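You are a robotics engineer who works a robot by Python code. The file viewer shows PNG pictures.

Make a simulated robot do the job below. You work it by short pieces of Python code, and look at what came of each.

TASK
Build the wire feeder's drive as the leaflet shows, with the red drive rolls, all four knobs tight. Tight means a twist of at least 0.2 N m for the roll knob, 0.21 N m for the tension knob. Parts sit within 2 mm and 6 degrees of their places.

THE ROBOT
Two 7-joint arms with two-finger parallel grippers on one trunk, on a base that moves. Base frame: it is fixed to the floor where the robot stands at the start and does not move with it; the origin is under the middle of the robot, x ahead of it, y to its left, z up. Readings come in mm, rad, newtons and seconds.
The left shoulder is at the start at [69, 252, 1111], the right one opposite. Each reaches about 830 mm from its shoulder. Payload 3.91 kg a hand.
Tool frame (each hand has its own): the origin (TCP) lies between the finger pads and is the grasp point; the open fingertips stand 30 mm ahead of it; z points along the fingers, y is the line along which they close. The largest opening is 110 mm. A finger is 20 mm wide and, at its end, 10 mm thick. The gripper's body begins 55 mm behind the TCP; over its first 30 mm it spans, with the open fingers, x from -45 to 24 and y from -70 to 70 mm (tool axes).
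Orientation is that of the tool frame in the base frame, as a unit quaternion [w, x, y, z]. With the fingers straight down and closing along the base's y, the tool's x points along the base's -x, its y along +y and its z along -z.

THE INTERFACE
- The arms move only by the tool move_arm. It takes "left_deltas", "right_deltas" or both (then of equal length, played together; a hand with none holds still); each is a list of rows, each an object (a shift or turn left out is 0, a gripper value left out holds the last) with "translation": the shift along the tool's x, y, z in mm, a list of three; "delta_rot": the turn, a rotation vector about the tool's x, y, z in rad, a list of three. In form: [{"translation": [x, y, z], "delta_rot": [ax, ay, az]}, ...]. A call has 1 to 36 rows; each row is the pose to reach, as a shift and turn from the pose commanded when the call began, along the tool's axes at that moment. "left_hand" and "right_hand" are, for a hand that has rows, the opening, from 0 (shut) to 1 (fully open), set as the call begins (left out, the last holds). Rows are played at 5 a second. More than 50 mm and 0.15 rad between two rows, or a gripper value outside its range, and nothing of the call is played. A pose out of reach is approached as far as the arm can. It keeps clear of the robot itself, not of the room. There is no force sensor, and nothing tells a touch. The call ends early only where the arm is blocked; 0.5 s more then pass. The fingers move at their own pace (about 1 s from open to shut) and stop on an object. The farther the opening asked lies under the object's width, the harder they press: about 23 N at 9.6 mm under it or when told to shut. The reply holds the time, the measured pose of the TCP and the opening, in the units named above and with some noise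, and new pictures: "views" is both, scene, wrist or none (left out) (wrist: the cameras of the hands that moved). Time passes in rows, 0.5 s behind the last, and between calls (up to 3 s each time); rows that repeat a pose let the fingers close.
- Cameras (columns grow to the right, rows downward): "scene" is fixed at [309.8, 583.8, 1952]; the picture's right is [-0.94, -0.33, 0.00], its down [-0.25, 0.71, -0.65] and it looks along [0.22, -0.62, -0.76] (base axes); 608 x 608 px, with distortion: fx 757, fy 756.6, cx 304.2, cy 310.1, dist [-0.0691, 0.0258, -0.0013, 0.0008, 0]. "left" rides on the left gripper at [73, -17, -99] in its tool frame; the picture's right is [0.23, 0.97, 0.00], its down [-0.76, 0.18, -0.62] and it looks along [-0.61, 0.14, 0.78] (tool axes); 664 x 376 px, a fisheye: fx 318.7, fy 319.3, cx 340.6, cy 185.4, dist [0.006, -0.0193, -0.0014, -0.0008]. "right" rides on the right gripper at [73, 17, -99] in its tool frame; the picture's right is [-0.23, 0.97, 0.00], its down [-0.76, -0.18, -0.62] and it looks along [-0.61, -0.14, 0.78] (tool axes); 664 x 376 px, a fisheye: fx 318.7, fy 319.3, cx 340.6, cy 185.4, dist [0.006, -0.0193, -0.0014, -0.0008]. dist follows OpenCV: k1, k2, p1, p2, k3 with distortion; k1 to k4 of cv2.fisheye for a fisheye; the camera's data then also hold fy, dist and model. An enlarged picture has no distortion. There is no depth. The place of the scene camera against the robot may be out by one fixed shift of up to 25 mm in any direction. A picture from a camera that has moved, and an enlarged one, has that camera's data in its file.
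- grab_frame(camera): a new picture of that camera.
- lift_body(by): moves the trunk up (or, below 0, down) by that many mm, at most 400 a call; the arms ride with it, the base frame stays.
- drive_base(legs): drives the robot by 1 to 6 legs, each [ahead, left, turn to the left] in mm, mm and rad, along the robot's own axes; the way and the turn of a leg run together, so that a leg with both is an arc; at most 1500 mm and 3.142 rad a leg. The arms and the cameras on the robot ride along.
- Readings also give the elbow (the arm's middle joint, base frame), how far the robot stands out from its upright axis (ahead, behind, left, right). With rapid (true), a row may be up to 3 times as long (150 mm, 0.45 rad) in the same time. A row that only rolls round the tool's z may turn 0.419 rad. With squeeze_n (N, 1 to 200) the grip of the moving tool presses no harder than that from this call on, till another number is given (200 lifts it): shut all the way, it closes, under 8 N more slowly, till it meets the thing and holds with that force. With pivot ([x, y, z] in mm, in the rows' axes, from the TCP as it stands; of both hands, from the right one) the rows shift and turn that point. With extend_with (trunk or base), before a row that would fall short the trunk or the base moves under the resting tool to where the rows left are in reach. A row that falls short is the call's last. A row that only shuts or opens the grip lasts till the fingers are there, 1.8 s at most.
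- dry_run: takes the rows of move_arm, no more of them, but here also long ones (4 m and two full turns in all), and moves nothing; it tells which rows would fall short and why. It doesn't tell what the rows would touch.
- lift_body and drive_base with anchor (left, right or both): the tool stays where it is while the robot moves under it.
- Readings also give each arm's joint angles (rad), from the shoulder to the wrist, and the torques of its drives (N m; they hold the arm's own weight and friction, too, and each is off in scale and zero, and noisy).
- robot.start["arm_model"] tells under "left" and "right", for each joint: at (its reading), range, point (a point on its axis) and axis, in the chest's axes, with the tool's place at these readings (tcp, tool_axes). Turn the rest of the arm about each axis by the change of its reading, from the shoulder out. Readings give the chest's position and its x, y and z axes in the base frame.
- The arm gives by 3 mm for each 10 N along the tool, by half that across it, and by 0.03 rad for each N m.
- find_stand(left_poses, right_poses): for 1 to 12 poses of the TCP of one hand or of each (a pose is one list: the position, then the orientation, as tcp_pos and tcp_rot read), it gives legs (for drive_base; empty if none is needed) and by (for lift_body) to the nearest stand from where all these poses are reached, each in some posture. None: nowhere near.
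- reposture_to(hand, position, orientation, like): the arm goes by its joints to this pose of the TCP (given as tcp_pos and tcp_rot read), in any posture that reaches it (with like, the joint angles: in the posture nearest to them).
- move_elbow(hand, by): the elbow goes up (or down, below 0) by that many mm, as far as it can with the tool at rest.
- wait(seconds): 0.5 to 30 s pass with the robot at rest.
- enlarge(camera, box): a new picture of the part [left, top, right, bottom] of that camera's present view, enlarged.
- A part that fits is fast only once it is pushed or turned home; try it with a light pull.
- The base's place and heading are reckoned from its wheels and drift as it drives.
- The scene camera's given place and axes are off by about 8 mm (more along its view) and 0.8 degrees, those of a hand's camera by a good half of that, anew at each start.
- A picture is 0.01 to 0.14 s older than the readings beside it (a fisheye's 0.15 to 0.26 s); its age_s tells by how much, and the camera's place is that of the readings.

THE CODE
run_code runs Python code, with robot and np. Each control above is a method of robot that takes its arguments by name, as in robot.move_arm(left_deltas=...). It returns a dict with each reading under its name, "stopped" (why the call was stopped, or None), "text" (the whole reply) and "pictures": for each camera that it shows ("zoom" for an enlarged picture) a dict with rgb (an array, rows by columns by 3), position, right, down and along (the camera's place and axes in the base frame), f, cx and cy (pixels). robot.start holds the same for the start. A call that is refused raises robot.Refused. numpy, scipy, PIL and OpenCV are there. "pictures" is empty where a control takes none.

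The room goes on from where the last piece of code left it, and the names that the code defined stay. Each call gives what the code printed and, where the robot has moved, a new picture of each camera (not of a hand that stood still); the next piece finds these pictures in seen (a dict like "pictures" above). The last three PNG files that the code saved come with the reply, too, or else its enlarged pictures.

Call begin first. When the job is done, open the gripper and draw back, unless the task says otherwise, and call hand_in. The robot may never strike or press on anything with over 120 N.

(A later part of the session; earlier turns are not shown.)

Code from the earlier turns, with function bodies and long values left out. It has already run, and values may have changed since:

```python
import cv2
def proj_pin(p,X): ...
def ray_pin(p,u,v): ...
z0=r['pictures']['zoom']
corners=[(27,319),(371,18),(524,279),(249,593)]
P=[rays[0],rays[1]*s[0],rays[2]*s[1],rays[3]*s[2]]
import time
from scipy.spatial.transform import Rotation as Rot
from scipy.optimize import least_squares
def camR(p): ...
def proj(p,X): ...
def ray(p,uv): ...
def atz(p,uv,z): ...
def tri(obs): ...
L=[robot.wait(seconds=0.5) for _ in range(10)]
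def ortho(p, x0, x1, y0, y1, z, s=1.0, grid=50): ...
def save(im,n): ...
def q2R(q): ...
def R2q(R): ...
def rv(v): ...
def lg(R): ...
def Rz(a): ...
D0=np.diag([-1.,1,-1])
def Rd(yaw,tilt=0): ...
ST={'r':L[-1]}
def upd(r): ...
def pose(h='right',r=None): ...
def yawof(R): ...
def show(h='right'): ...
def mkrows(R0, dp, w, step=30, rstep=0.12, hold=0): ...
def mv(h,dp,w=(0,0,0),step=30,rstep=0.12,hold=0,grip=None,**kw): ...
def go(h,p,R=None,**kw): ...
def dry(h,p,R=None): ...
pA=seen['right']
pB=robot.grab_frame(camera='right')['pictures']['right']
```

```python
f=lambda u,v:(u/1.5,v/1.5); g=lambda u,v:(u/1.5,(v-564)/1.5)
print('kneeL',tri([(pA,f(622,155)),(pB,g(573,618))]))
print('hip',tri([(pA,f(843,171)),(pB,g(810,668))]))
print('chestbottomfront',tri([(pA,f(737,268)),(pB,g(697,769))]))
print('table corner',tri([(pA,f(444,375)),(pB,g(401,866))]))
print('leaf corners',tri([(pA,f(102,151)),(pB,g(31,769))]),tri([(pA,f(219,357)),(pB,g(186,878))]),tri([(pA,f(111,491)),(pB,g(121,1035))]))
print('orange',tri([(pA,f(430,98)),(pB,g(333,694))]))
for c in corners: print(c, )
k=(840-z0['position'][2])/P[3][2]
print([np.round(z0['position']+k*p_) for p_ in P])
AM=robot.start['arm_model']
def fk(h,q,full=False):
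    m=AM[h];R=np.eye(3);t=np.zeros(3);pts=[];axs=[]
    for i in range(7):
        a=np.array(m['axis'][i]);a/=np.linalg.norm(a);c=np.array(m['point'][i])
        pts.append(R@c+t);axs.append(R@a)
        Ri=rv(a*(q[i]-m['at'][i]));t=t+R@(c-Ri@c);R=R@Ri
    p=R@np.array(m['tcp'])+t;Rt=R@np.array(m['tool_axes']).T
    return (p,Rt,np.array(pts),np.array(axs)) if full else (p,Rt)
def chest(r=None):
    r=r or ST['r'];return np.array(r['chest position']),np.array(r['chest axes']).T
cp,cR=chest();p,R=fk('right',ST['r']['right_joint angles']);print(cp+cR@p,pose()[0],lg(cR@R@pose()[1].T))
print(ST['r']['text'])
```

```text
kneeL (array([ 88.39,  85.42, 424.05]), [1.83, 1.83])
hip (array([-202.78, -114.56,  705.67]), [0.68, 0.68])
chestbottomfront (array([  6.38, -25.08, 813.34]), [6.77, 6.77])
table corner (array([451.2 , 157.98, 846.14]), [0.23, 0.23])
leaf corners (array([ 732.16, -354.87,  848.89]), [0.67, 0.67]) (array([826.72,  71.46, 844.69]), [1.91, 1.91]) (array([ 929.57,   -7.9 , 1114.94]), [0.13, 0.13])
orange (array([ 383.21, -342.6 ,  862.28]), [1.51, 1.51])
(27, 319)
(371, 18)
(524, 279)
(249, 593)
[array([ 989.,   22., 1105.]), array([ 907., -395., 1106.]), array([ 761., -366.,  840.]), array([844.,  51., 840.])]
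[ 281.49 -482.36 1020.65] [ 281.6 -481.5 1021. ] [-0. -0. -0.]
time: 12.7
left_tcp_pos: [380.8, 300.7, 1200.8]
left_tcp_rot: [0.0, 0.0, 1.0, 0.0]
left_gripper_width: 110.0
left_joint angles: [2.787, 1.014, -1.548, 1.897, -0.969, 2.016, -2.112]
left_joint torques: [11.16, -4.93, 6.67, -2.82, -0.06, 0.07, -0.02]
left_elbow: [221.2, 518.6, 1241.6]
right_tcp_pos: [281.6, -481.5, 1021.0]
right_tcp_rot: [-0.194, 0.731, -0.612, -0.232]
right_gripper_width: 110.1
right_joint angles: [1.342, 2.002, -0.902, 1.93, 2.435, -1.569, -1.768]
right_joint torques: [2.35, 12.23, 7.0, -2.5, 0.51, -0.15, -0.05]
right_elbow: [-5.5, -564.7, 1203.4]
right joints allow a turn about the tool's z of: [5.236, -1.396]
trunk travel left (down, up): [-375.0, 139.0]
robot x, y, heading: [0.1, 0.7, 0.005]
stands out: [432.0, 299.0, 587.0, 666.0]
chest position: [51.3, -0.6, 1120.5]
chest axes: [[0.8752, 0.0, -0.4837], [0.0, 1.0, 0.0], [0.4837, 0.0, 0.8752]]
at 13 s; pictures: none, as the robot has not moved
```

```python
def ik(h,p,R,q0,cp,cR,w=0.02,marg=0.08):
    m=AM[h];lo=np.array(m['range'])[:,0]+marg;hi=np.array(m['range'])[:,1]-marg
    lo[6]=-9;hi[6]=9
    pt=cR.T@(np.array(p)-cp);Rt=cR.T@R
    q=np.clip(np.array(q0,float),lo,hi)
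    for it in range(60):
        pp,RR,pts,axs=fk(h,q,True)
        e=np.r_[(pt-pp)/200,lg(Rt@RR.T)]
        if np.linalg.norm(e)<1e-3: break
        J=np.vstack([np.cross(axs,pp-pts).T/200,axs.T])
        for _ in range(3):
            dq=J.T@np.linalg.solve(J@J.T+0.003*np.eye(6),e)
            bad=((q>=hi-1e-9)&(dq>0))|((q<=lo+1e-9)&(dq<0))
            if not bad.any(): break
            J[:,bad]=0
        q=np.clip(q+dq*min(1,0.4/np.abs(dq).max()),lo,hi)
    return q,np.linalg.norm(e)*200
cp,cR=chest()
q0=robot.start['right_joint angles']
for z in (875,1000):
  print('z',z)
  for x in range(750,100,-50):
    s=''
    for y in range(350,-850,-50):
        q,e=ik('right',[x,y,z],Rd(0),q0,cp,cR);s+=' #' if e<1 else ' .'
    print('%4d'%x,s)
print('y from 350 to -800')
```

```text
z 875
 750  . . . . . . . . . . . . . . . . . . . . . . . .
 700  . . . . . . . . . . . . . . . . . . . . . . . .
 650  . . . . . . . . . . . . . . . # # # . . . . . .
 600  . . . . . . . . . . . . . # # # # # # # . . . .
 550  . . . . . . . . . . . # # # # # # # # # # . . .
 500  . . . . . . . . . . . # # # # # # # # # # # . .
 450  . . . . . . . . . . # # # # # # # # # # # # # .
 400  . . . . . . . . . . # # # # # # # # # # # # # #
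 350  . . . . . . . . . . # # # # # # # # # # # # # #
 300  . . . . . . . . . . . . . . . # # # # # # # # #
 250  . . . . . . . . . . . . . . . . . # # # # # # #
 200  . . . . . . . . . . . . . . . . . # # # # # # #
 150  . . . . . . . . . . . . . . . . . . # # # # # #
z 1000
 750  . . . . . . . . . . . . . . . . . . . . . . . .
 700  . . . . . . . . . . . . . . . . . . . . . . . .
 650  . . . . . . . . . . . . . . . # # . . . . . . .
 600  . . . . . . . . . . . . . # # # # # # # . . . .
 550  . . . . . . . . . . . # # # # # # # # # # . . .
 500  . . . . . . . . . . . # # # # # # # # # # # . .
 450  . . . . . . . . . . # # # # # # # # # # # # # .
 400  . . . . . . . . . . # # # # # # # # # # # # # .
 350  . . . . . . . . . . # # # # # # # # # # # # # #
 300  . . . . . . . . . . . . . . . # # # # # # # # #
 250  . . . . . . . . . . . . . . . . # # # # # # # #
 200  . . . . . . . . . . . . . . . . . # # # # # # #
 150  . . . . . . . . . . . . . . . . . . # # # # # #
y from 350 to -800
at 13 s; pictures: none, as the robot has not moved
```

```python
seeds=[np.array(robot.start['right_joint angles']),np.array([1.5,0.3,0.8,1.2,1.5,-1.7,0]),np.array([2.59,0.02,1.27,1.24,1.14,-1.99,1.7]),np.array([1.0,0.2,0,1.5,0,1.7,0]),np.array([1.0,0.2,0,1.5,0,-1.7,0])]
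def reach(p,R,cp=cp,cR=cR):
    for i,s in enumerate(seeds):
        q,e=ik('right',p,R,s,cp,cR)
        if e<1: return i,q
    return None,None
t0=time.time()
for z in (875,):
  for x in range(700,-200,-75):
    s=''
    for y in range(300,-900,-75):
        i,q=reach([x,y,z],Rd(0));s+=' .' if i is None else ' %d'%i
    print('%4d'%x,s)
print('y from 300 step -75',time.time()-t0)
PARTS={'redA':(550,-80),'redB':(765,45),'gearA':(620,-150),'gearB':(355,-635),'brass':(605,65),'knobA':(490,110),'knobB':(482,30),'armA':(600,-20),'armB':(725,-120),'prA':(470,-175),'prB':(815,-505),'capA':(485,-50),'capB':(715,-18),'sprA':(770,-38),'sprB':(335,-548),'orA':(383,-340),'orB':(815,-430),'inlet':(405,-240),'outlet':(680,-215),'mid':(715,-570)}
sel=['redB','gearB','knobA','knobB','prB','orA','orB','inlet','sprB','brass']
print(robot.find_stand(right_poses=[list(PARTS[k])+[875]+R2q(Rd(-12)) for k in sel]+[[500,-415,940]+R2q(Rd(-12)),[590,-400,1020]+R2q(Rd(-12))])['text'])
```

```text
700  . . . . . . 1 1 1 . . . . . . .
 625  . . . . 1 1 1 1 0 0 0 0 . . . .
 550  . . . 1 1 1 1 0 0 0 0 0 0 0 . .
 475  . . 1 1 1 1 1 0 0 0 0 0 0 0 0 .
 400  . . 1 1 1 1 0 0 0 0 0 0 0 0 0 .
 325  . . 1 1 1 1 0 . . 0 0 0 0 0 0 0
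code11:17: RuntimeWarning: divide by zero encountered in scalar divide
  q=np.clip(q+dq*min(1,0.4/np.abs(dq).max()),lo,hi)
 250  . . 1 1 1 . . . . . . 0 0 0 0 0
 175  . . . 1 . . . . . . . 0 0 0 0 0
 100  . . . . . . . . . . . 0 0 0 0 0
  25  . . . . . . . . . . . 0 0 0 0 0
 -50  . . . 4 4 . . . . . . 0 0 0 0 0
-125  . . 1 4 1 . . . . . 0 0 0 0 0 0
y from 300 step -75 44.39269304275513
legs: None
by: None
at 13 s; pictures: scene
```

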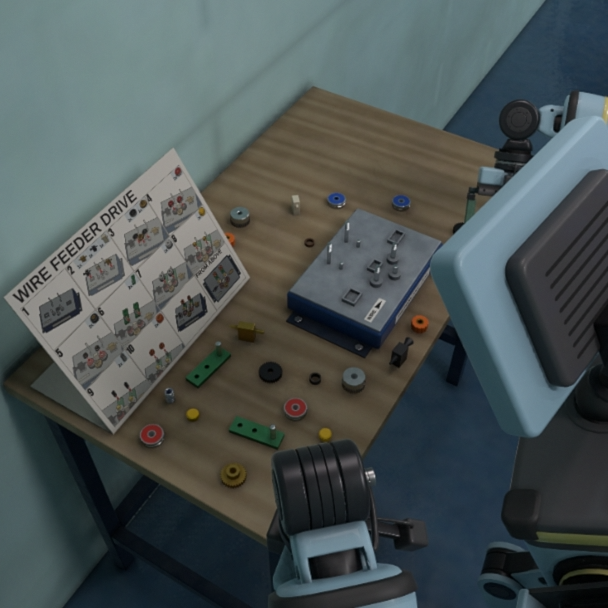

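```python
r=go('right',[400,-560,1040],Rd(0));
r=go('right',[490,-668,980],Rd(0));show()
def frame(h='right'): return robot.grab_frame(camera=h)['pictures'][h]
def zoom(X,half=55,h='right',p=None):
    p=p or frame(h);u,v=proj(p,X);H,W=p['rgb'].shape[:2]
    u=np.clip(u,half,W-half);v=np.clip(v,half,H-half)
    z=robot.enlarge(camera=h,box=[int(round(u-half)),int(round(v-half)),int(round(u+half)),int(round(v+half))])['pictures']['zoom']
    z['tcp']=pose(h) if h!='scene' else None
    return z
z=zoom([505,-670,857]);print({k:v for k,v in z.items() if k!='rgb'})
print(ST['r']['text'])
```

```text
right [ 489.6 -668.   979.5] yaw 0.2 z [-0.004, 0.004, -1.0] w 110.1 q [-0.27  2.16  0.18  0.96  2.32 -1.32 -0.42] el [ 224. -524. 1225.] chest [51.4, -1.1, 1121.7] t 18.0
{'position': array([ 416.6, -651.1, 1077.6]), 'right': array([0.22, 0.97, 0.  ]), 'down': array([ 0.76, -0.18,  0.62]), 'along': array([ 0.61, -0.14, -0.78]), 'f': 1734.2, 'cx': 329.5, 'cy': 851.4, 'age_s': 0.213, 'tcp': (array([ 489.6, -668. ,  979.5]), array([[-1., -0., -0.],
       [-0.,  1.,  0.],
       [ 0.,  0., -1.]]))}
time: 18.0
left_tcp_pos: [381.0, 300.6, 1200.9]
left_tcp_rot: [0.0, 0.0, 1.0, 0.001]
left_gripper_width: 110.0
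left_joint angles: [2.787, 1.016, -1.548, 1.899, -0.97, 2.014, -2.112]
left_joint torques: [10.96, -4.94, 7.05, -2.9, -0.01, 0.05, -0.09]
left_elbow: [221.2, 518.6, 1241.6]
right_tcp_pos: [489.6, -668.0, 979.5]
right_tcp_rot: [-0.002, -0.002, 1.0, 0.002]
right_gripper_width: 110.1
right_joint angles: [-0.274, 2.161, 0.183, 0.958, 2.321, -1.325, -0.422]
right_joint torques: [10.83, 12.75, 3.95, -5.67, -0.11, 0.12, 0.04]
right_elbow: [223.6, -524.0, 1225.3]
right joints allow a turn about the tool's z of: [3.665, -2.618]
trunk travel left (down, up): [-375.0, 139.0]
robot x, y, heading: [0.1, 0.7, 0.005]
stands out: [540.0, 299.0, 587.0, 738.0]
chest position: [51.4, -1.1, 1121.7]
chest axes: [[0.8755, 0.0, -0.4832], [0.0001, 1.0, 0.0], [0.4832, -0.0001, 0.8755]]
at 18 s; pictures: scene, right, 048_zoom.png
```

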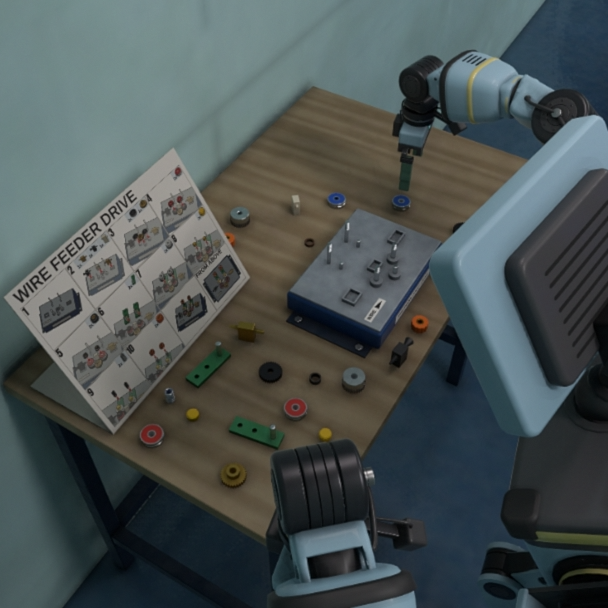

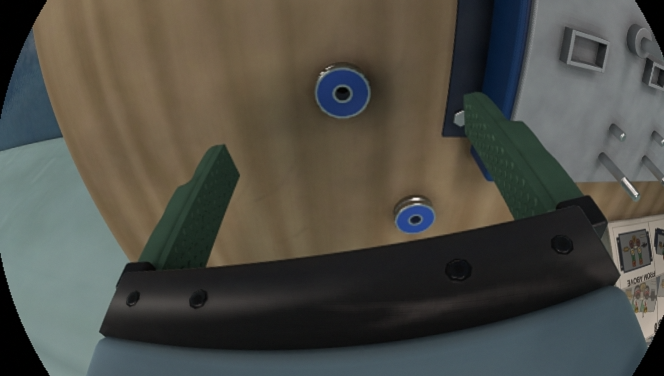

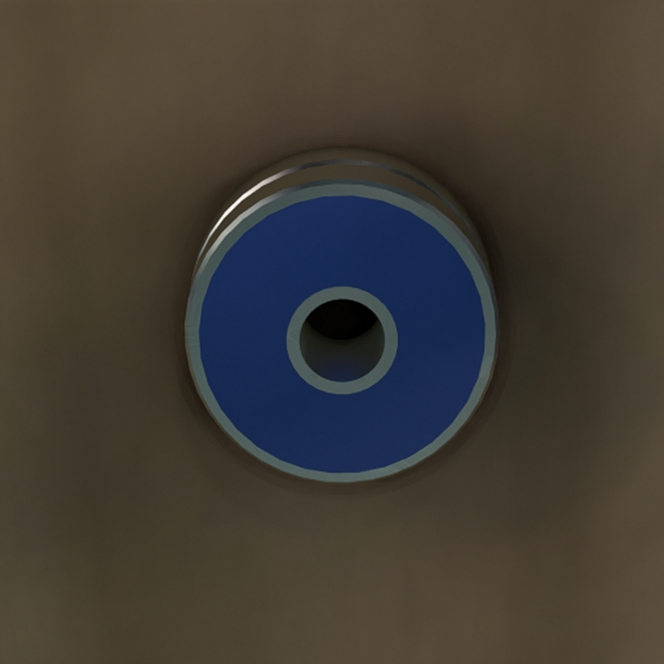

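```python
B1=np.array([500,-668,857.]);B2=np.array([645,-630,857.])
CAL=[]
def calshot():
    r=upd(robot.wait(seconds=0.5))
    p=frame();out={'p':p,'tcp':pose(),'z':[],'q':r['right_joint angles']}
    for i,B in enumerate((B1,B2)):
        u,v=proj(p,B)
        if 30<u<630 and 25<v<250:
            out['z'].append((i,zoom(B,60,p=p)))
    CAL.append(out)
calshot()
plan=[([490,-675,930],0,0),([450,-690,930],0,0),([490,-690,930],-60,0),([490,-690,930],-120,0),([500,-700,980],-90,0),([470,-700,940],45,0),([495,-700,930],90,0),([500,-690,935],135,0),([505,-690,935],180,0),([500,-700,1000],90,0),([470,-690,990],0,0),([490,-690,930],0,20),([480,-690,930],0,-20),([470,-680,930],-20,0)]
for p_,yw,tl in plan:
    R=Rd(yw,tl)
    cur=yawof(pose()[1])
    if abs(yw-cur)>150 and abs(yw-cur)<210: go('right',p_,Rd((yw+cur)/2))
    r=go('right',p_,R,rstep=0.14);show()
    if r['stopped']: break
    calshot()
```

```text
right [ 492.2 -674.2  930.2] yaw 0.2 z [-0.002, 0.004, -1.0] w 110.1 q [-0.41  2.14  0.23  0.93  2.34 -1.24 -0.44] el [ 235. -526. 1202.] chest [51.3, -1.1, 1121.8] t 19.3
right [ 449.  -688.6  929.7] yaw -0.5 z [0.002, -0.006, -1.0] w 110.1 q [-0.18  2.04  0.08  1.1   2.23 -1.2  -0.4 ] el [ 188. -549. 1210.] chest [51.4, -1.1, 1121.6] t 20.6
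right [ 489.4 -690.4  929.2] yaw -60.0 z [0.008, -0.002, -1.0] w 110.1 q [-0.44  2.17  0.14  0.86  2.46 -1.22  0.52] el [ 244. -521. 1202.] chest [50.7, 0.0, 1120.8] t 23.0
right [ 488.8 -691.1  931.3] yaw -120.2 z [0.001, -0.002, -1.0] w 110.1 q [-0.43  2.18  0.13  0.85  2.47 -1.24  1.56] el [ 244. -522. 1198.] chest [52.9, -0.5, 1117.7] t 25.5
right [ 500.9 -700.8  979. ] yaw -89.9 z [-0.006, -0.003, -1.0] w 110.1 q [-0.48  2.2   0.26  0.66  2.42 -1.41  0.99] el [ 255. -518. 1197.] chest [52.8, -0.5, 1117.7] t 27.3
right [ 469.7 -698.3  940.6] yaw 45.3 z [-0.001, 0.002, -1.0] w 110.1 q [-0.44  1.99  0.5   0.91  2.07 -1.36 -1.22] el [ 205. -551. 1178.] chest [50.0, 0.2, 1121.4] t 31.5
right [ 495.9 -700.5  929.1] yaw 90.3 z [-0.003, -0.0, -1.0] w 110.1 q [-0.65  2.08  0.64  0.72  2.13 -1.38 -2.07] el [ 239. -535. 1164.] chest [50.2, 0.2, 1121.4] t 33.7
right [ 500.7 -690.5  935.9] yaw 135.2 z [-0.002, -0.004, -1.0] w 110.1 q [-0.64  2.06  0.71  0.77  2.06 -1.4  -2.8 ] el [ 238. -535. 1161.] chest [50.1, 0.2, 1121.4] t 35.7
right [ 500.2 -690.2  935.4] yaw 149.5 z [0.004, -0.001, -1.0] w 110.1 q [-0.81  1.99  1.14  0.78  1.78 -1.5  -3.01] el [ 229. -546. 1137.] chest [51.3, 0.6, 1119.2] t 37.7
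right [ 500.2 -700.2 1000.9] yaw 89.7 z [0.0, 0.006, -1.0] w 110.1 q [-0.68  2.07  1.09  0.62  1.79 -1.64 -2.05] el [ 248. -535. 1162.] chest [51.6, 0.8, 1119.2] t 40.1
right [ 468.5 -689.5  988.8] yaw 0.0 z [0.002, -0.008, -1.0] w 110.1 q [-0.62  1.88  1.11  0.95  1.69 -1.62 -0.33] el [ 186. -560. 1157.] chest [50.6, 0.4, 1122.2] t 43.5
right [ 486.2 -689.4  943.4] yaw 0.4 z [-0.268, 0.005, -0.964] w 110.1 q [-0.98  2.3   1.07  0.21  1.84 -1.76 -0.67] el [ 310. -483. 1121.] chest [50.1, 0.2, 1122.3] t 45.1
right [ 479.4 -690.1  927.8] yaw 0.1 z [0.343, -0.008, -0.939] w 110.1 q [-0.63  1.66  1.08  1.24  1.71 -1.19 -0.28] el [ 125. -580. 1119.] chest [51.2, 1.3, 1118.4] t 47.2
right [ 471.7 -680.8  930.4] yaw -20.0 z [-0.004, 0.003, -1.0] w 110.1 q [-0.66  1.86  1.01  1.02  1.76 -1.49  0.05] el [ 184. -564. 1141.] chest [51.6, 1.4, 1118.4] t 49.0
at 49 s; pictures: scene, right, 112_zoom.png, 116_zoom.png, 117_zoom.png
```

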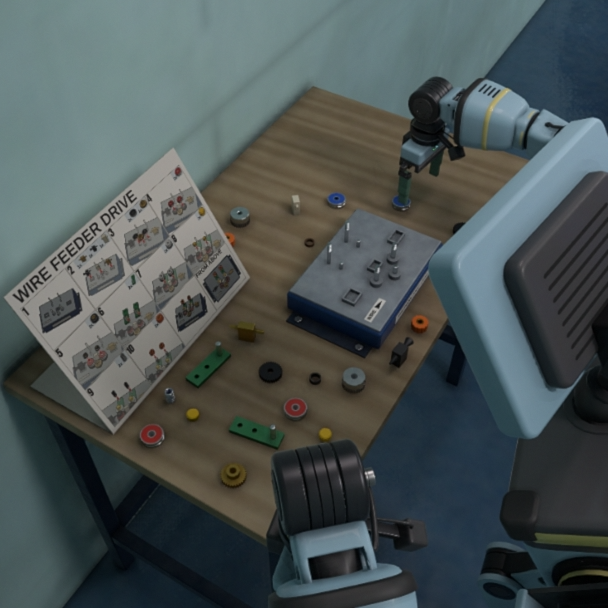

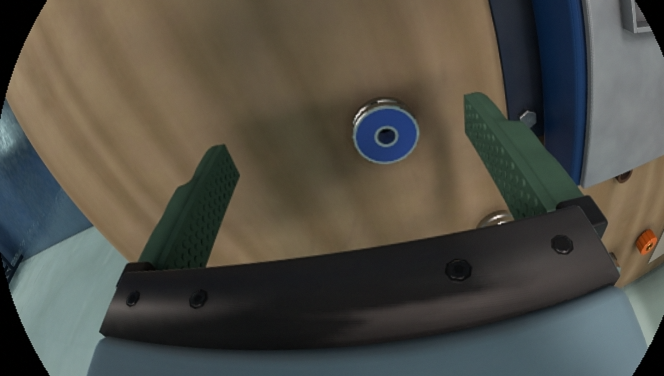

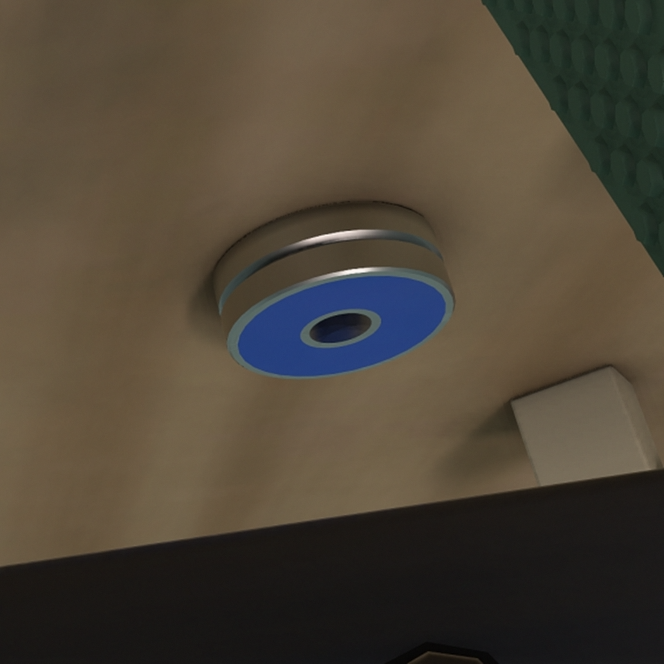

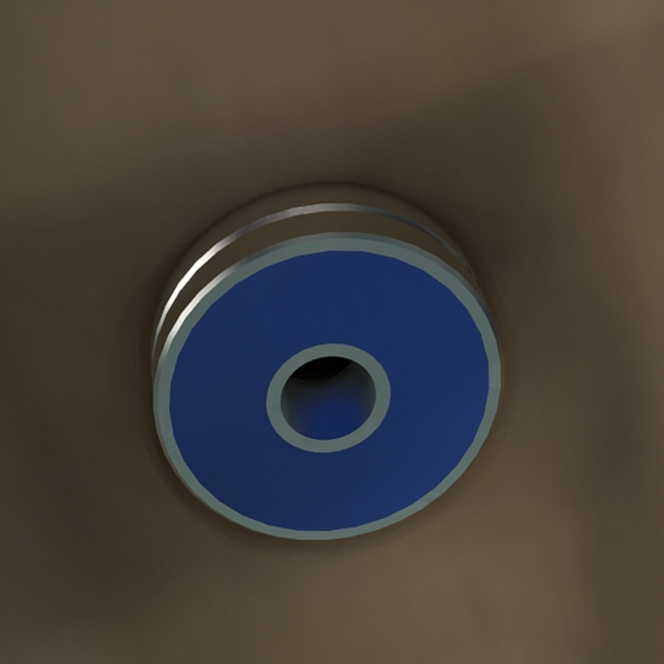

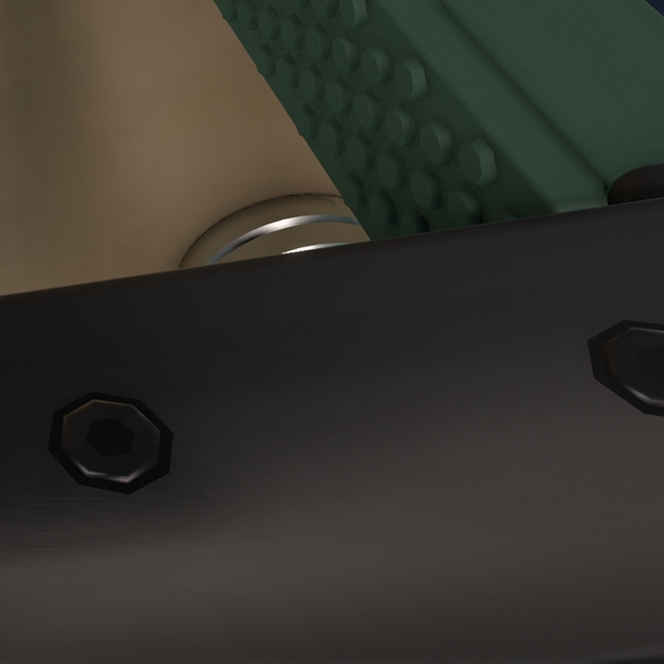

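```python
from skimage import measure
```

```text
Traceback (most recent call last):
  File "code15", line 2, in <module>
    from skimage import measure
ModuleNotFoundError: No module named 'skimage'
at 49 s; pictures: none, as the robot has not moved
```

```python
def orth(M):
    U,_,V=np.linalg.svd(M);return U@V
Mn=orth(np.mean([c['tcp'][1].T@camR(c['p']) for c in CAL],0))
tn=np.mean([(orth(camR(c['p']))@Mn.T).T@(c['p']['position']-c['tcp'][0]) for c in CAL],0)
print(np.round(Mn,4).tolist(),tn,np.std([(orth(camR(c['p']))@Mn.T).T@(c['p']['position']-c['tcp'][0]) for c in CAL],0))
def blue_outline(z):
    im=z['rgb'].astype(np.float32)
    b=(im[...,2]-im[...,0])/(im.sum(2)+30)
    b=cv2.GaussianBlur(b,(0,0),0.8)
    b4=cv2.resize(b,None,fx=3,fy=3,interpolation=cv2.INTER_LINEAR)
    m=(b4>0.2).astype(np.uint8)
    cs,_=cv2.findContours(m,cv2.RETR_EXTERNAL,cv2.CHAIN_APPROX_NONE)
    best=None
    for c in cs:
        if len(c)<400: continue
        e=cv2.fitEllipse(c);A=cv2.contourArea(c)
        if abs(A/(np.pi*e[1][0]*e[1][1]/4)-1)<0.004:
            best=(c[::len(c)//60,0,:]+0.5)/3-0.5
    return best
OBS=[]
for k,c in enumerate(CAL):
    for i,z in c['z']:
        o=blue_outline(z)
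        if o is not None: OBS.append((k,i,z,o))
print([(k,i) for k,i,_,_ in OBS])
def toolpose(p):
    Rt=orth(camR(p))@Mn.T;return p['position']-Rt@tn,Rt
def corr(p,x):
    pt,Rt=toolpose(p);Rc=Rt@rv(x[3:6])@Mn
    q=dict(p);q['position']=pt+Rt@(tn+x[:3]);q['right'],q['down'],q['along']=Rc.T
    if len(x)>6: q['f']=p['f']*(1+x[6])
    return q
def res(x,detail=False):
    out=[];det=[]
    for k,i,z,o in OBS:
        q=corr(z,x[:6]);C=np.r_[x[6+2*i:8+2*i],x[10]]
        X=atz(q,o,C[2]);d=X[:,:2]-C[:2];rr=np.linalg.norm(d,axis=1)
        out.append((rr-x[11])*200/np.linalg.norm(C-q['position']))
        if detail:
            s=np.linalg.lstsq(np.c_[d/rr[:,None],np.ones(len(d))],rr-x[11],rcond=None)[0];det.append((k,i,s))
    return det if detail else np.concatenate(out)
x0=np.r_[np.zeros(6),B1[:2],B2[:2],857,18]
s=least_squares(res,x0,x_scale=np.r_[1,1,1,.005,.005,.005,np.ones(6)])
print(np.round(s.x,4).tolist(),np.std(s.fun))
for d in res(s.x,True): print(d)
```

```text
[[-0.227, -0.7617, -0.6068], [0.9739, -0.1775, -0.1415], [0.0, -0.6231, 0.7821]] [ 73.35  17.28 -98.06] [0.87 0.63 0.85]
[(0, 0), (0, 1), (1, 0), (2, 0), (3, 0), (3, 1), (4, 0), (5, 0), (6, 0), (7, 0), (8, 0), (8, 1), (9, 0), (9, 1), (10, 0), (11, 0), (11, 1), (12, 0), (13, 0), (13, 1), (14, 0)]
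[-3.8381, -1.3093, 4.3065, 0.006, 0.0008, 0.0022, 502.3098, -669.5976, 637.8922, -630.1814, 862.7887, 17.8743] 0.6325942916694186
(0, 0, array([-0.32, -0.44,  0.03]))
(0, 1, array([-0.01, -0.33,  0.05]))
(1, 0, array([-0.46, -0.56,  0.04]))
(2, 0, array([0.07, 0.23, 0.05]))
(3, 0, array([0.19, 0.03, 0.07]))
(3, 1, array([ 0.26,  0.13, -0.  ]))
(4, 0, array([ 0.19,  0.66, -0.07]))
(5, 0, array([ 0.37, -0.32,  0.03]))
(6, 0, array([-0.98,  1.14, -0.05]))
(7, 0, array([ 0.72, -0.14, -0.12]))
(8, 0, array([ 0.32,  1.  , -0.13]))
(8, 1, array([ 0.37,  0.75, -0.02]))
(9, 0, array([-0.58, -0.75, -0.06]))
(9, 1, array([-0.35, -0.68,  0.02]))
(10, 0, array([-0.24, -0.21, -0.18]))
(11, 0, array([ 1.15, -0.1 , -0.03]))
(11, 1, array([ 1.21, -0.15, -0.02]))
(12, 0, array([-1.35,  0.03,  0.06]))
(13, 0, array([-0.03,  0.69, -0.12]))
(13, 1, array([-1.25,  0.29, -0.25]))
(14, 0, array([ 0.92, -1.55,  0.13]))
at 49 s; pictures: none, as the robot has not moved
```

```python
for c in CAL:
    pt,Rt=toolpose(c['p']);print(pt-c['tcp'][0],1000*lg(Rt@c['tcp'][1].T),c['z'][0][1]['position']-c['p']['position'])
def corr2(z,x):
    pt,Rt=z['tcp'];Rc=Rt@rv(x[3:6])@Mn
    q=dict(z);q['position']=pt+Rt@(tn+x[:3]);q['right'],q['down'],q['along']=Rc.T
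    return q
corr1=corr;corr=corr2
s2=least_squares(res,x0,x_scale=np.r_[1,1,1,.005,.005,.005,np.ones(6)])
print(np.round(s2.x,4).tolist(),np.std(s2.fun))
for d in res(s2.x,True): print(d)
```

```text
[ 0.34 -0.19  0.45] [-1.03 -1.38 -1.4 ] [0. 0. 0.]
[-0.29 -0.21  0.28] [-3.43 -1.28 -2.47] [0. 0. 0.]
[-0.53  0.69  0.78] [-2.14  0.29 -0.7 ] [0. 0. 0.]
[0.55 0.51 0.85] [-2.12 -1.18  0.13] [0. 0. 0.]
[ 0.78  1.46 -1.3 ] [-1.18  0.81  1.43] [0. 0. 0.]
[-0.21  0.11 -0.18] [-1.48 -3.26  1.83] [0. 0. 0.]
[-0.36  0.3  -0.71] [-1.34  3.4   1.85] [0. 0. 0.]
[1.16 0.04 0.41] [-0.09  0.15 -0.58] [0. 0. 0.]
[ 0.28  0.5  -0.25] [ 0.81 -2.21 -2.03] [0. 0. 0.]
[-0.42 -1.23 -0.01] [-0.2   0.48  0.12] [0. 0. 0.]
[0.31 0.06 0.07] [-3.66  1.13  0.69] [0. 0. 0.]
[ 2.51 -0.67  0.59] [ 1.45 -0.5  -1.34] [0. 0. 0.]
[-0.81  0.59 -1.02] [-1.08 -1.2   0.28] [0. 0. 0.]
[ 1.45  0.22 -1.04] [1.23 1.57 0.57] [0. 0. 0.]
[-0.74 -0.38  1.69] [ 0.75 -0.21  2.36] [0. 0. 0.]
[-3.6154, -2.3222, 5.7182, 0.0041, -0.0023, -0.0055, 501.6621, -669.703, 635.7418, -629.4028, 863.0233, 17.7378] 0.4894678010137884
(0, 0, array([-0.34,  0.17,  0.01]))
(0, 1, array([0.26, 0.31, 0.08]))
(1, 0, array([-0.09,  0.04, -0.  ]))
(2, 0, array([-0.01,  0.04, -0.  ]))
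(3, 0, array([-0.38,  0.11, -0.05]))
(3, 1, array([-0.74, -0.24, -0.08]))
(4, 0, array([-0.32, -0.76,  0.04]))
(5, 0, array([ 0.67, -0.43,  0.05]))
(6, 0, array([0.28, 1.25, 0.09]))
(7, 0, array([-0.1 , -0.74, -0.16]))
(8, 0, array([ 0.4 ,  0.37, -0.1 ]))
(8, 1, array([ 0.13, -0.3 , -0.12]))
(9, 0, array([ 0.53,  0.34, -0.06]))
(9, 1, array([ 0.56, -0.06, -0.05]))
(10, 0, array([-0.02,  0.4 , -0.12]))
(11, 0, array([-1.3 ,  0.67, -0.05]))
(11, 1, array([-0.92,  0.68,  0.02]))
(12, 0, array([-0.12, -0.25,  0.2 ]))
(13, 0, array([-0.29,  0.29,  0.04]))
(13, 1, array([0.54, 0.11, 0.04]))
(14, 0, array([ 0.84, -0.72, -0.03]))
at 49 s; pictures: none, as the robot has not moved
```

```python
XC=(s.x[:6]+s2.x[:6])/2
B1=np.r_[s2.x[6:8],863]
go('right',[480,-675,930],Rd(0));show()
def fitC(z,Rc,rad=17.8):
    # centre of circle relative to camera, base axes
    o=blue_outline(z);q=dict(z);q['position']=np.zeros(3);q['right'],q['down'],q['along']=Rc.T
    X=atz(q,o,-100.)[:,:2]
    A=np.c_[2*X,np.ones(len(X))];so=np.linalg.lstsq(A,(X**2).sum(1),rcond=None)[0]
    r_=np.sqrt(so[2]+so[0]**2+so[1]**2)
    return np.r_[so[:2],-100]*rad/r_
z=zoom(B1,60);Rc0=camR(corr1(z,XC));C0=fitC(z,Rc0);p0=pose()[0];c0=z['position'];R00=pose()[1];Rc00=camR(z)
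cum=np.zeros(3)
for d in [(0,0,0),(0,0,0),(.3,0,0),(.3,0,0),(.3,0,0),(-.3,0,0),(-.3,0,0),(0,.3,0),(0,.3,0),(0,-.3,0),(0,0,-1),(0,0,-1),(0,0,-3),(0,0,-5),(0,0,-10),(0,0,10),(5,0,0),(0,5,0),(0,0,0)]:
    r=mv('right',d);cum+=d
    z=zoom(B1,60)
    print(cum,'vis',C0-fitC(z,Rc0)-cum,'tcp',pose()[0]-p0-cum,'cam',z['position']-c0-cum,'rot',1000*lg(pose()[1]@R00.T),1000*lg(camR(z)@Rc00.T))
```

```text
right [ 478.6 -674.7  928.7] yaw 0.2 z [-0.004, 0.002, -1.0] w 110.1 q [-0.67  1.89  1.    1.    1.78 -1.48 -0.29] el [ 195. -561. 1144.] chest [51.6, 1.4, 1118.4] t 50.4
[0. 0. 0.] vis [ 0.8   0.82 -0.34] tcp [0. 0. 0.] cam [-0.2 -0.7  0.8] rot [-0.  0. -2.] [1.84 0.94 0.3 ]
[0. 0. 0.] vis [ 0.79  0.78 -0.28] tcp [0.  0.  0.1] cam [-0.2 -0.7  0.8] rot [-0.  0. -2.] [ 1.81  0.81 -0.46]
[0.3 0.  0. ] vis [ 0.45  0.72 -0.16] tcp [-0.4  0.   0.1] cam [-0.5 -0.7  0.9] rot [-0.01  2.   -2.  ] [ 1.82  0.67 -0.73]
[0.6 0.  0. ] vis [ 0.13  0.7  -0.11] tcp [-0.7  0.   0.1] cam [-0.8 -0.7  0.9] rot [-0.01  2.   -2.  ] [ 1.81  0.64 -0.85]
[0.9 0.  0. ] vis [-0.19  0.71 -0.05] tcp [-1.2 -0.1  1.2] cam [ 1.4 -0.4  1.1] rot [-0.01  2.   -2.  ] [ 0.23 -0.44 -0.84]
[0.6 0.  0. ] vis [ 1.07  1.06 -0.07] tcp [-0.9 -0.2  1.1] cam [ 1.7 -0.4  1. ] rot [-0.01  2.   -2.  ] [ 0.23 -0.37 -0.97]
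[0.3 0.  0. ] vis [ 1.31  1.01 -0.13] tcp [-0.6 -0.1  1.1] cam [ 2.  -0.4  1. ] rot [-0.01  2.   -2.  ] [ 0.16 -0.29 -0.87]
[0.3 0.3 0. ] vis [ 1.34  0.77 -0.08] tcp [-0.6 -0.4  1.1] cam [ 2.  -0.7  1.1] rot [-0.01  2.   -2.  ] [ 0.16 -0.29 -0.75]
[0.3 0.6 0. ] vis [ 1.17  1.45 -1.31] tcp [0.8 0.5 0.5] cam [0.1 0.3 0.3] rot [-0.01  2.   -2.  ] [-1.62  0.26  0.07]
[0.3 0.3 0. ] vis [ 1.32  1.4  -0.96] tcp [ 1.7 -0.3  0.1] cam [0.8 0.  0.6] rot [-0.  2.  0.] [ 0.02 -1.33 -0.23]
[ 0.3  0.3 -1. ] vis [1.69 0.47 0.01] tcp [ 1.6 -0.3  1. ] cam [0.8 0.  1.6] rot [-0.  2.  0.] [-0.12 -1.27 -0.43]
[ 0.3  0.3 -2. ] vis [1.67 0.49 0.98] tcp [1.1 0.6 2.1] cam [ 1.4 -0.4  1.7] rot [-0.01  2.   -2.  ] [ 1.32 -1.04 -0.11]
[ 0.3  0.3 -5. ] vis [0.85 0.11 0.28] tcp [0.4 0.1 0.5] cam [-0.1  0.   0.2] rot [-0.01  2.   -2.  ] [ 0.42 -0.81  0.49]
[  0.3   0.3 -10. ] vis [0.78 0.66 3.59] tcp [0.5 0.5 0.6] cam [ 1.6 -0.3  0.8] rot [-0.01  2.   -2.  ] [ 1.2   0.31 -0.72]
[  0.3   0.3 -20. ] vis [0.43 0.57 1.62] tcp [1.1 0.  0.7] cam [-0.2 -0.6 -0.4] rot [-0.01  2.   -2.  ] [ 0.24 -0.83 -2.03]
[  0.3   0.3 -10. ] vis [ 0.6   0.97 -0.71] tcp [ 0.1 -0.8  0.7] cam [-1.2  0.6 -0.5] rot [-0.01  2.   -2.  ] [-0.13 -0.81 -2.61]
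[  5.3   0.3 -10. ] vis [ 0.24  1.7  -0.13] tcp [1.1 1.2 0.5] cam [1.2 1.3 0.3] rot [-0.  0. -2.] [-1.1  -1.66 -0.92]
[  5.3   5.3 -10. ] vis [ 0.58 -2.31 -0.02] tcp [0.8 1.8 2.5] cam [-0.1  1.1  2.2] rot [-0.01  2.   -2.  ] [-1.62 -0.29 -2.37]
[  5.3   5.3 -10. ] vis [0.66 1.19 0.51] tcp [0.7 1.5 2.4] cam [-0.1  0.8  2.1] rot [-0.01  2.   -2.  ] [-0.75 -0.23 -2.51]
at 59 s; pictures: scene, right, 172_zoom.png, 175_zoom.png, 178_zoom.png
```

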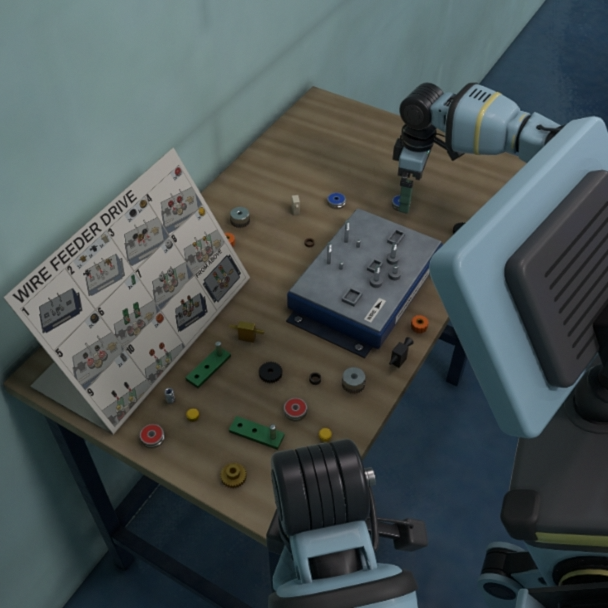

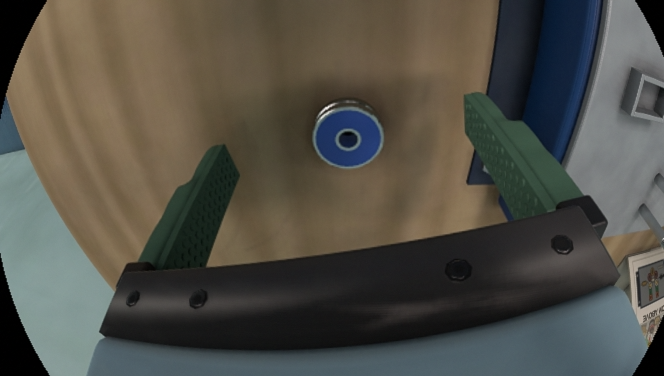

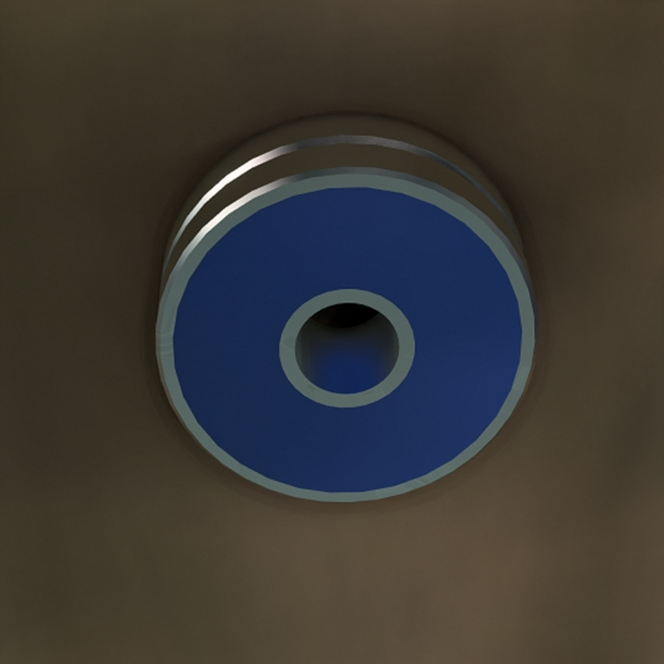

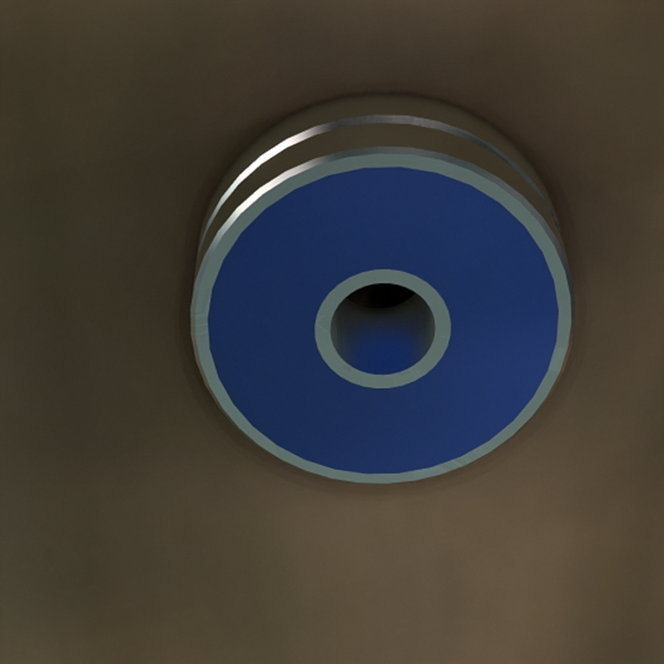

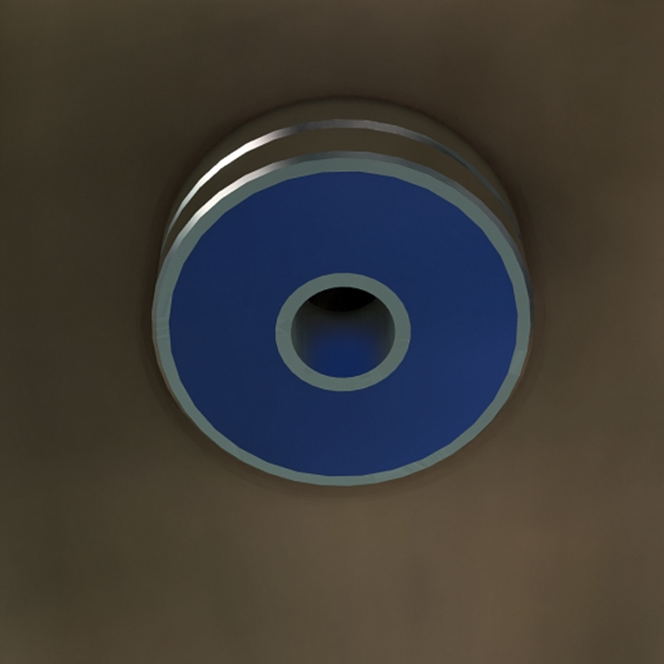

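```python
def wait(t=0.5): return upd(robot.wait(seconds=t))
wait(1)
z=zoom(B1,70);Rc0=camR(corr1(z,XC));C0=fitC(z,Rc0);p0=pose()[0];c0=z['position'];R00=pose()[1];Rc00=camR(z)
cum=np.zeros(3)
def tst(d,**kw):
    global cum
    r=mv('right',d,**kw);cum=cum+d;t=r['time'];r=wait(0.6)
    z=zoom(B1,70)
    print(cum,'vis',C0-fitC(z,Rc0)-cum,'tcp',pose()[0]-p0-cum,'ch',r['chest position'],'q',(1000*np.array(r['right_joint angles'])).astype(int),t)
for d in [(0,0,0),(.5,0,0),(.5,0,0),(.5,0,0),(.5,0,0),(.5,0,0),(-.5,0,0),(-.5,0,0),(-.5,0,0),(-.5,0,0),(0,.5,0),(0,.5,0),(0,.5,0),(0,.5,0),(0,0,-.5),(0,0,-.5),(0,0,-.5),(0,0,-.5),(0,0,-.5),(0,0,-.5)]: tst(d)
print('big')
for d in [(0,0,10),(0,0,-10),(0,0,10),(0.5,0,-10),(0,0,10),(0,0.5,-10),(0,0,10),(0,0,-10)]: tst(d,step=2.5)
```

```text
[0. 0. 0.] vis [-0.05  0.08  0.26] tcp [0. 0. 0.] ch [51.4, -0.5, 1119.8] q [ -744  1897  1073  1010  1761 -1468  -272] 60.1
[0.5 0.  0. ] vis [-0.51 -0.04 -1.02] tcp [-1.3 -1.9 -1.4] ch [51.4, -0.5, 1119.8] q [ -745  1897  1072  1010  1761 -1464  -272] 61.3
[1. 0. 0.] vis [-0.69 -0.93 -0.9 ] tcp [-1.5 -1.5 -1.9] ch [51.4, -0.5, 1119.8] q [ -747  1899  1072  1002  1765 -1464  -276] 62.2
[1.5 0.  0. ] vis [-1.   -0.16  0.18] tcp [-1.5 -0.8 -1.4] ch [51.4, -0.5, 1119.8] q [ -745  1899  1072  1004  1763 -1466  -274] 63.5
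[2. 0. 0.] vis [-0.49  0.15 -0.99] tcp [-1.3 -0.8 -1.2] ch [51.4, -0.5, 1119.8] q [ -749  1902  1072  1002  1766 -1464  -274] 64.5
[2.5 0.  0. ] vis [ 0.28 -0.37 -0.93] tcp [-0.4 -1.1 -1.5] ch [51.4, -0.5, 1119.8] q [ -752  1909  1072   991  1770 -1463  -279] 65.6
[2. 0. 0.] vis [-0.25 -0.75 -0.8 ] tcp [-0.5 -1.7 -2. ] ch [51.4, -0.5, 1119.8] q [ -750  1906  1072   995  1768 -1464  -279] 66.7
[1.5 0.  0. ] vis [ 0.34 -0.7  -0.85] tcp [ 0.1 -1.7 -2. ] ch [51.4, -0.5, 1119.8] q [ -750  1906  1072   995  1768 -1464  -279] 67.6
[1. 0. 0.] vis [-0.11 -1.11 -0.97] tcp [-1.4 -1.9 -2.2] ch [51.4, -0.5, 1119.8] q [ -749  1902  1070   998  1766 -1464  -279] 68.6
[0.5 0.  0. ] vis [ 0.44 -1.08  0.04] tcp [ 0.5 -2.2 -0.4] ch [51.4, -0.5, 1119.8] q [ -745  1902  1070   998  1766 -1466  -278] 69.7
[0.5 0.5 0. ] vis [ 0.07 -0.69  0.1 ] tcp [-0.5 -1.1 -0.9] ch [51.4, -0.5, 1119.8] q [ -744  1899  1070  1004  1765 -1466  -274] 70.7
[0.5 1.  0. ] vis [ 0.12 -1.15  0.07] tcp [-0.5 -1.6 -0.9] ch [51.4, -0.5, 1119.8] q [ -744  1899  1070  1004  1765 -1466  -274] 71.6
[0.5 1.5 0. ] vis [-0.23 -0.74  0.08] tcp [-0.6 -2.  -1.5] ch [51.4, -0.5, 1119.8] q [ -742  1897  1070  1012  1761 -1466  -269] 72.6
[0.5 2.  0. ] vis [0.35 0.04 0.23] tcp [ 1.6 -1.5 -0.4] ch [51.4, -0.5, 1119.8] q [ -742  1897  1070  1016  1761 -1466  -265] 73.7
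[ 0.5  2.  -0.5] vis [-0.51 -0.26 -0.37] tcp [ 0.7 -1.1 -1.1] ch [51.4, -0.5, 1119.8] q [ -742  1894  1068  1018  1761 -1464  -265] 74.8
[ 0.5  2.  -1. ] vis [ 0.3  -0.04 -0.81] tcp [ 0.9 -0.5 -2.3] ch [51.4, -0.5, 1119.8] q [ -745  1897  1068  1016  1763 -1461  -265] 75.9
[ 0.5  2.  -1.5] vis [ 0.37  0.   -0.33] tcp [ 0.9 -0.5 -1.8] ch [51.4, -0.5, 1119.8] q [ -745  1897  1068  1016  1763 -1461  -265] 76.8
[ 0.5  2.  -2. ] vis [ 0.33 -0.   -0.78] tcp [-0.5  0.3 -1.1] ch [51.4, -0.5, 1119.8] q [ -747  1897  1068  1016  1765 -1459  -265] 77.8
[ 0.5  2.  -2.5] vis [ 0.36  0.   -0.27] tcp [-0.5  0.3 -0.6] ch [51.4, -0.5, 1119.8] q [ -747  1897  1068  1016  1765 -1459  -265] 78.7
[ 0.5  2.  -3. ] vis [ 0.34 -0.01  0.24] tcp [-0.5  0.3 -0.1] ch [51.4, -0.5, 1119.8] q [ -747  1897  1068  1016  1765 -1459  -265] 79.6
big
[0.5 2.  7. ] vis [ 0.46 -1.04 -0.96] tcp [ 0.2 -2.6 -1.6] ch [51.4, -0.5, 1119.8] q [ -728  1899  1068  1008  1759 -1480  -271] 81.3
[ 0.5  2.  -3. ] vis [ 0.58 -0.11  0.25] tcp [ 0.5 -1.2  0.2] ch [51.4, -0.5, 1119.8] q [ -745  1899  1063  1014  1768 -1457  -267] 82.9
[0.5 2.  7. ] vis [ 0.77 -1.17 -0.95] tcp [ 0.4 -2.4 -2.7] ch [51.4, -0.5, 1119.8] q [ -726  1901  1063  1006  1763 -1478  -271] 84.6
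[ 1.  2. -3.] vis [ 1.08 -0.07 -0.11] tcp [ 2.1 -0.2 -0.8] ch [51.4, -0.5, 1119.8] q [ -745  1904  1058  1008  1772 -1456  -269] 86.4
[1. 2. 7.] vis [0.79 0.36 0.41] tcp [ 0.5 -0.2 -1.1] ch [51.4, -0.5, 1119.8] q [ -719  1902  1058  1012  1765 -1480  -265] 88.2
[ 1.   2.5 -3. ] vis [ 0.84 -0.2  -0.02] tcp [ 1.  -1.1 -0.6] ch [51.4, -0.5, 1119.8] q [ -740  1902  1052  1012  1773 -1456  -267] 90.1
[1.  2.5 7. ] vis [ 0.48 -0.44 -0.67] tcp [ 1.4 -1.3 -1.3] ch [51.4, -0.5, 1119.8] q [ -717  1902  1052  1012  1766 -1477  -267] 92.0
[ 1.   2.5 -3. ] vis [ 0.46 -0.32 -0.17] tcp [-0.9 -1.4 -1.4] ch [51.4, -0.5, 1119.8] q [ -737  1902  1047  1012  1775 -1454  -267] 93.6
at 94 s; pictures: scene, right, 286_zoom.png, 290_zoom.png, 294_zoom.png
```

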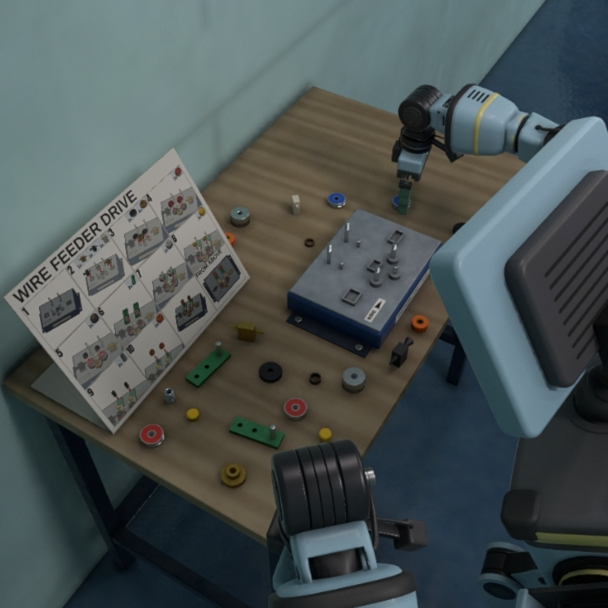

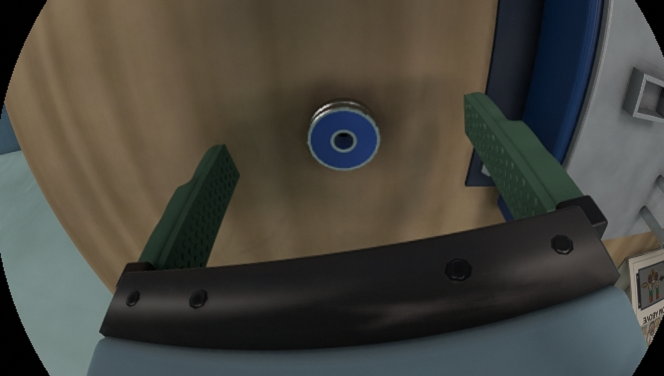

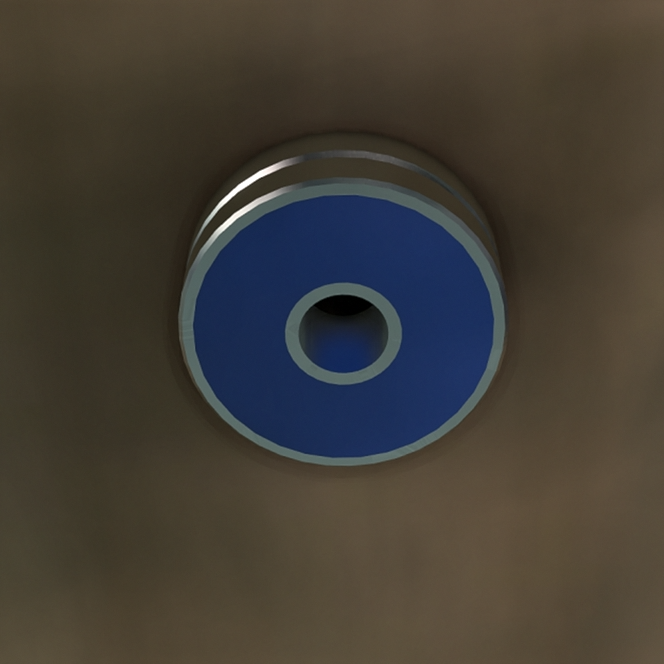

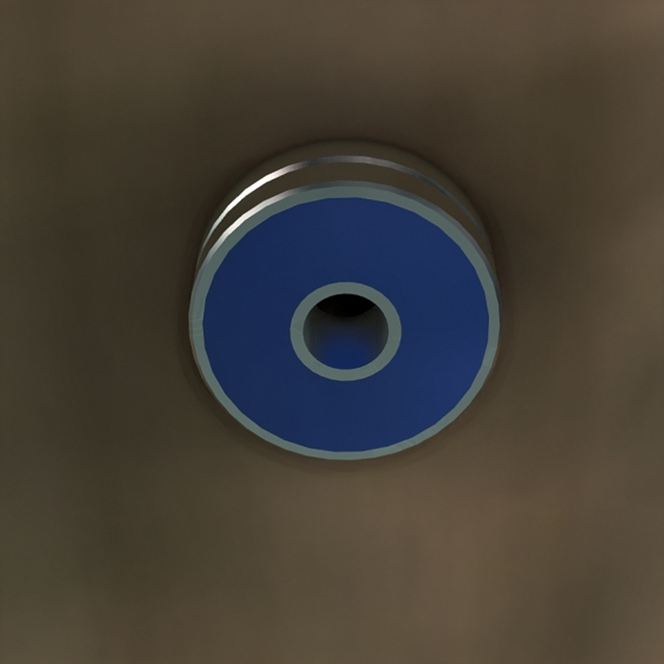

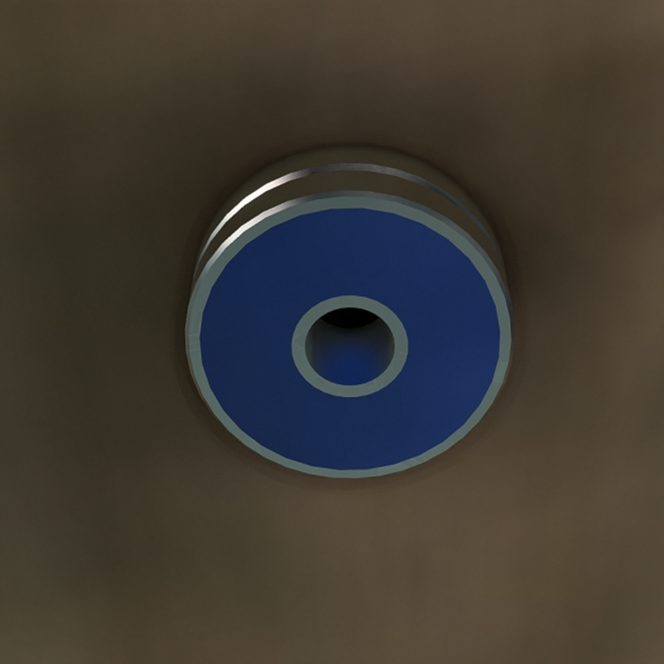

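```python
def shot(X=None,half=60,h='right',w=0.6):
    if w: wait(w)
    p=frame(h);p['tcp']=pose(h)
    return p
def corr(z,x=None):
    x=XC if x is None else x
    p1,R1=toolpose(z);p2,R2=z['tcp']
    pt=(p1+p2)/2;Rt=orth(R1+R2)
    q=dict(z);q['position']=pt+Rt@(tn+x[:3]);q['right'],q['down'],q['along']=(Rt@rv(x[3:6])@Mn).T
    q['tool']=(pt,Rt)
    return q
s3=least_squares(res,x0,x_scale=np.r_[1,1,1,.005,.005,.005,np.ones(6)])
print(np.round(s3.x,4).tolist(),np.std(s3.fun))
J=s3.jac;print(np.round(np.sqrt(np.diag(np.linalg.inv(J.T@J))*61)*0.45,4).tolist())
XC=s3.x[:6]
go('right',[480,-670,1030],Rd(-12))
go('right',[490,-412,1020],Rd(-12));show()
p=shot();FV=[[p,zoom([510,-418,905],130,p=p)]]
save(FV[0][1]['rgb'],'a')
```

```text
[-3.8087, -1.8078, 5.1397, 0.005, -0.0007, -0.0013, 501.9793, -669.6737, 636.7015, -629.8911, 862.9399, 17.7847] 0.41058861029906707
[1.0146, 1.0313, 1.4942, 0.0034, 0.0029, 0.009, 0.2529, 0.2808, 1.252, 1.4616, 1.146, 0.1841]
right [ 493.  -413.9 1018.4] yaw -11.9 z [0.006, -0.003, -1.0] w 110.1 q [-0.51  2.    1.14  1.72  1.8  -1.62  0.74] el [ 213. -542. 1188.] chest [51.2, -0.5, 1122.2] t 98.0
at 99 s; pictures: scene, right, a.png
```

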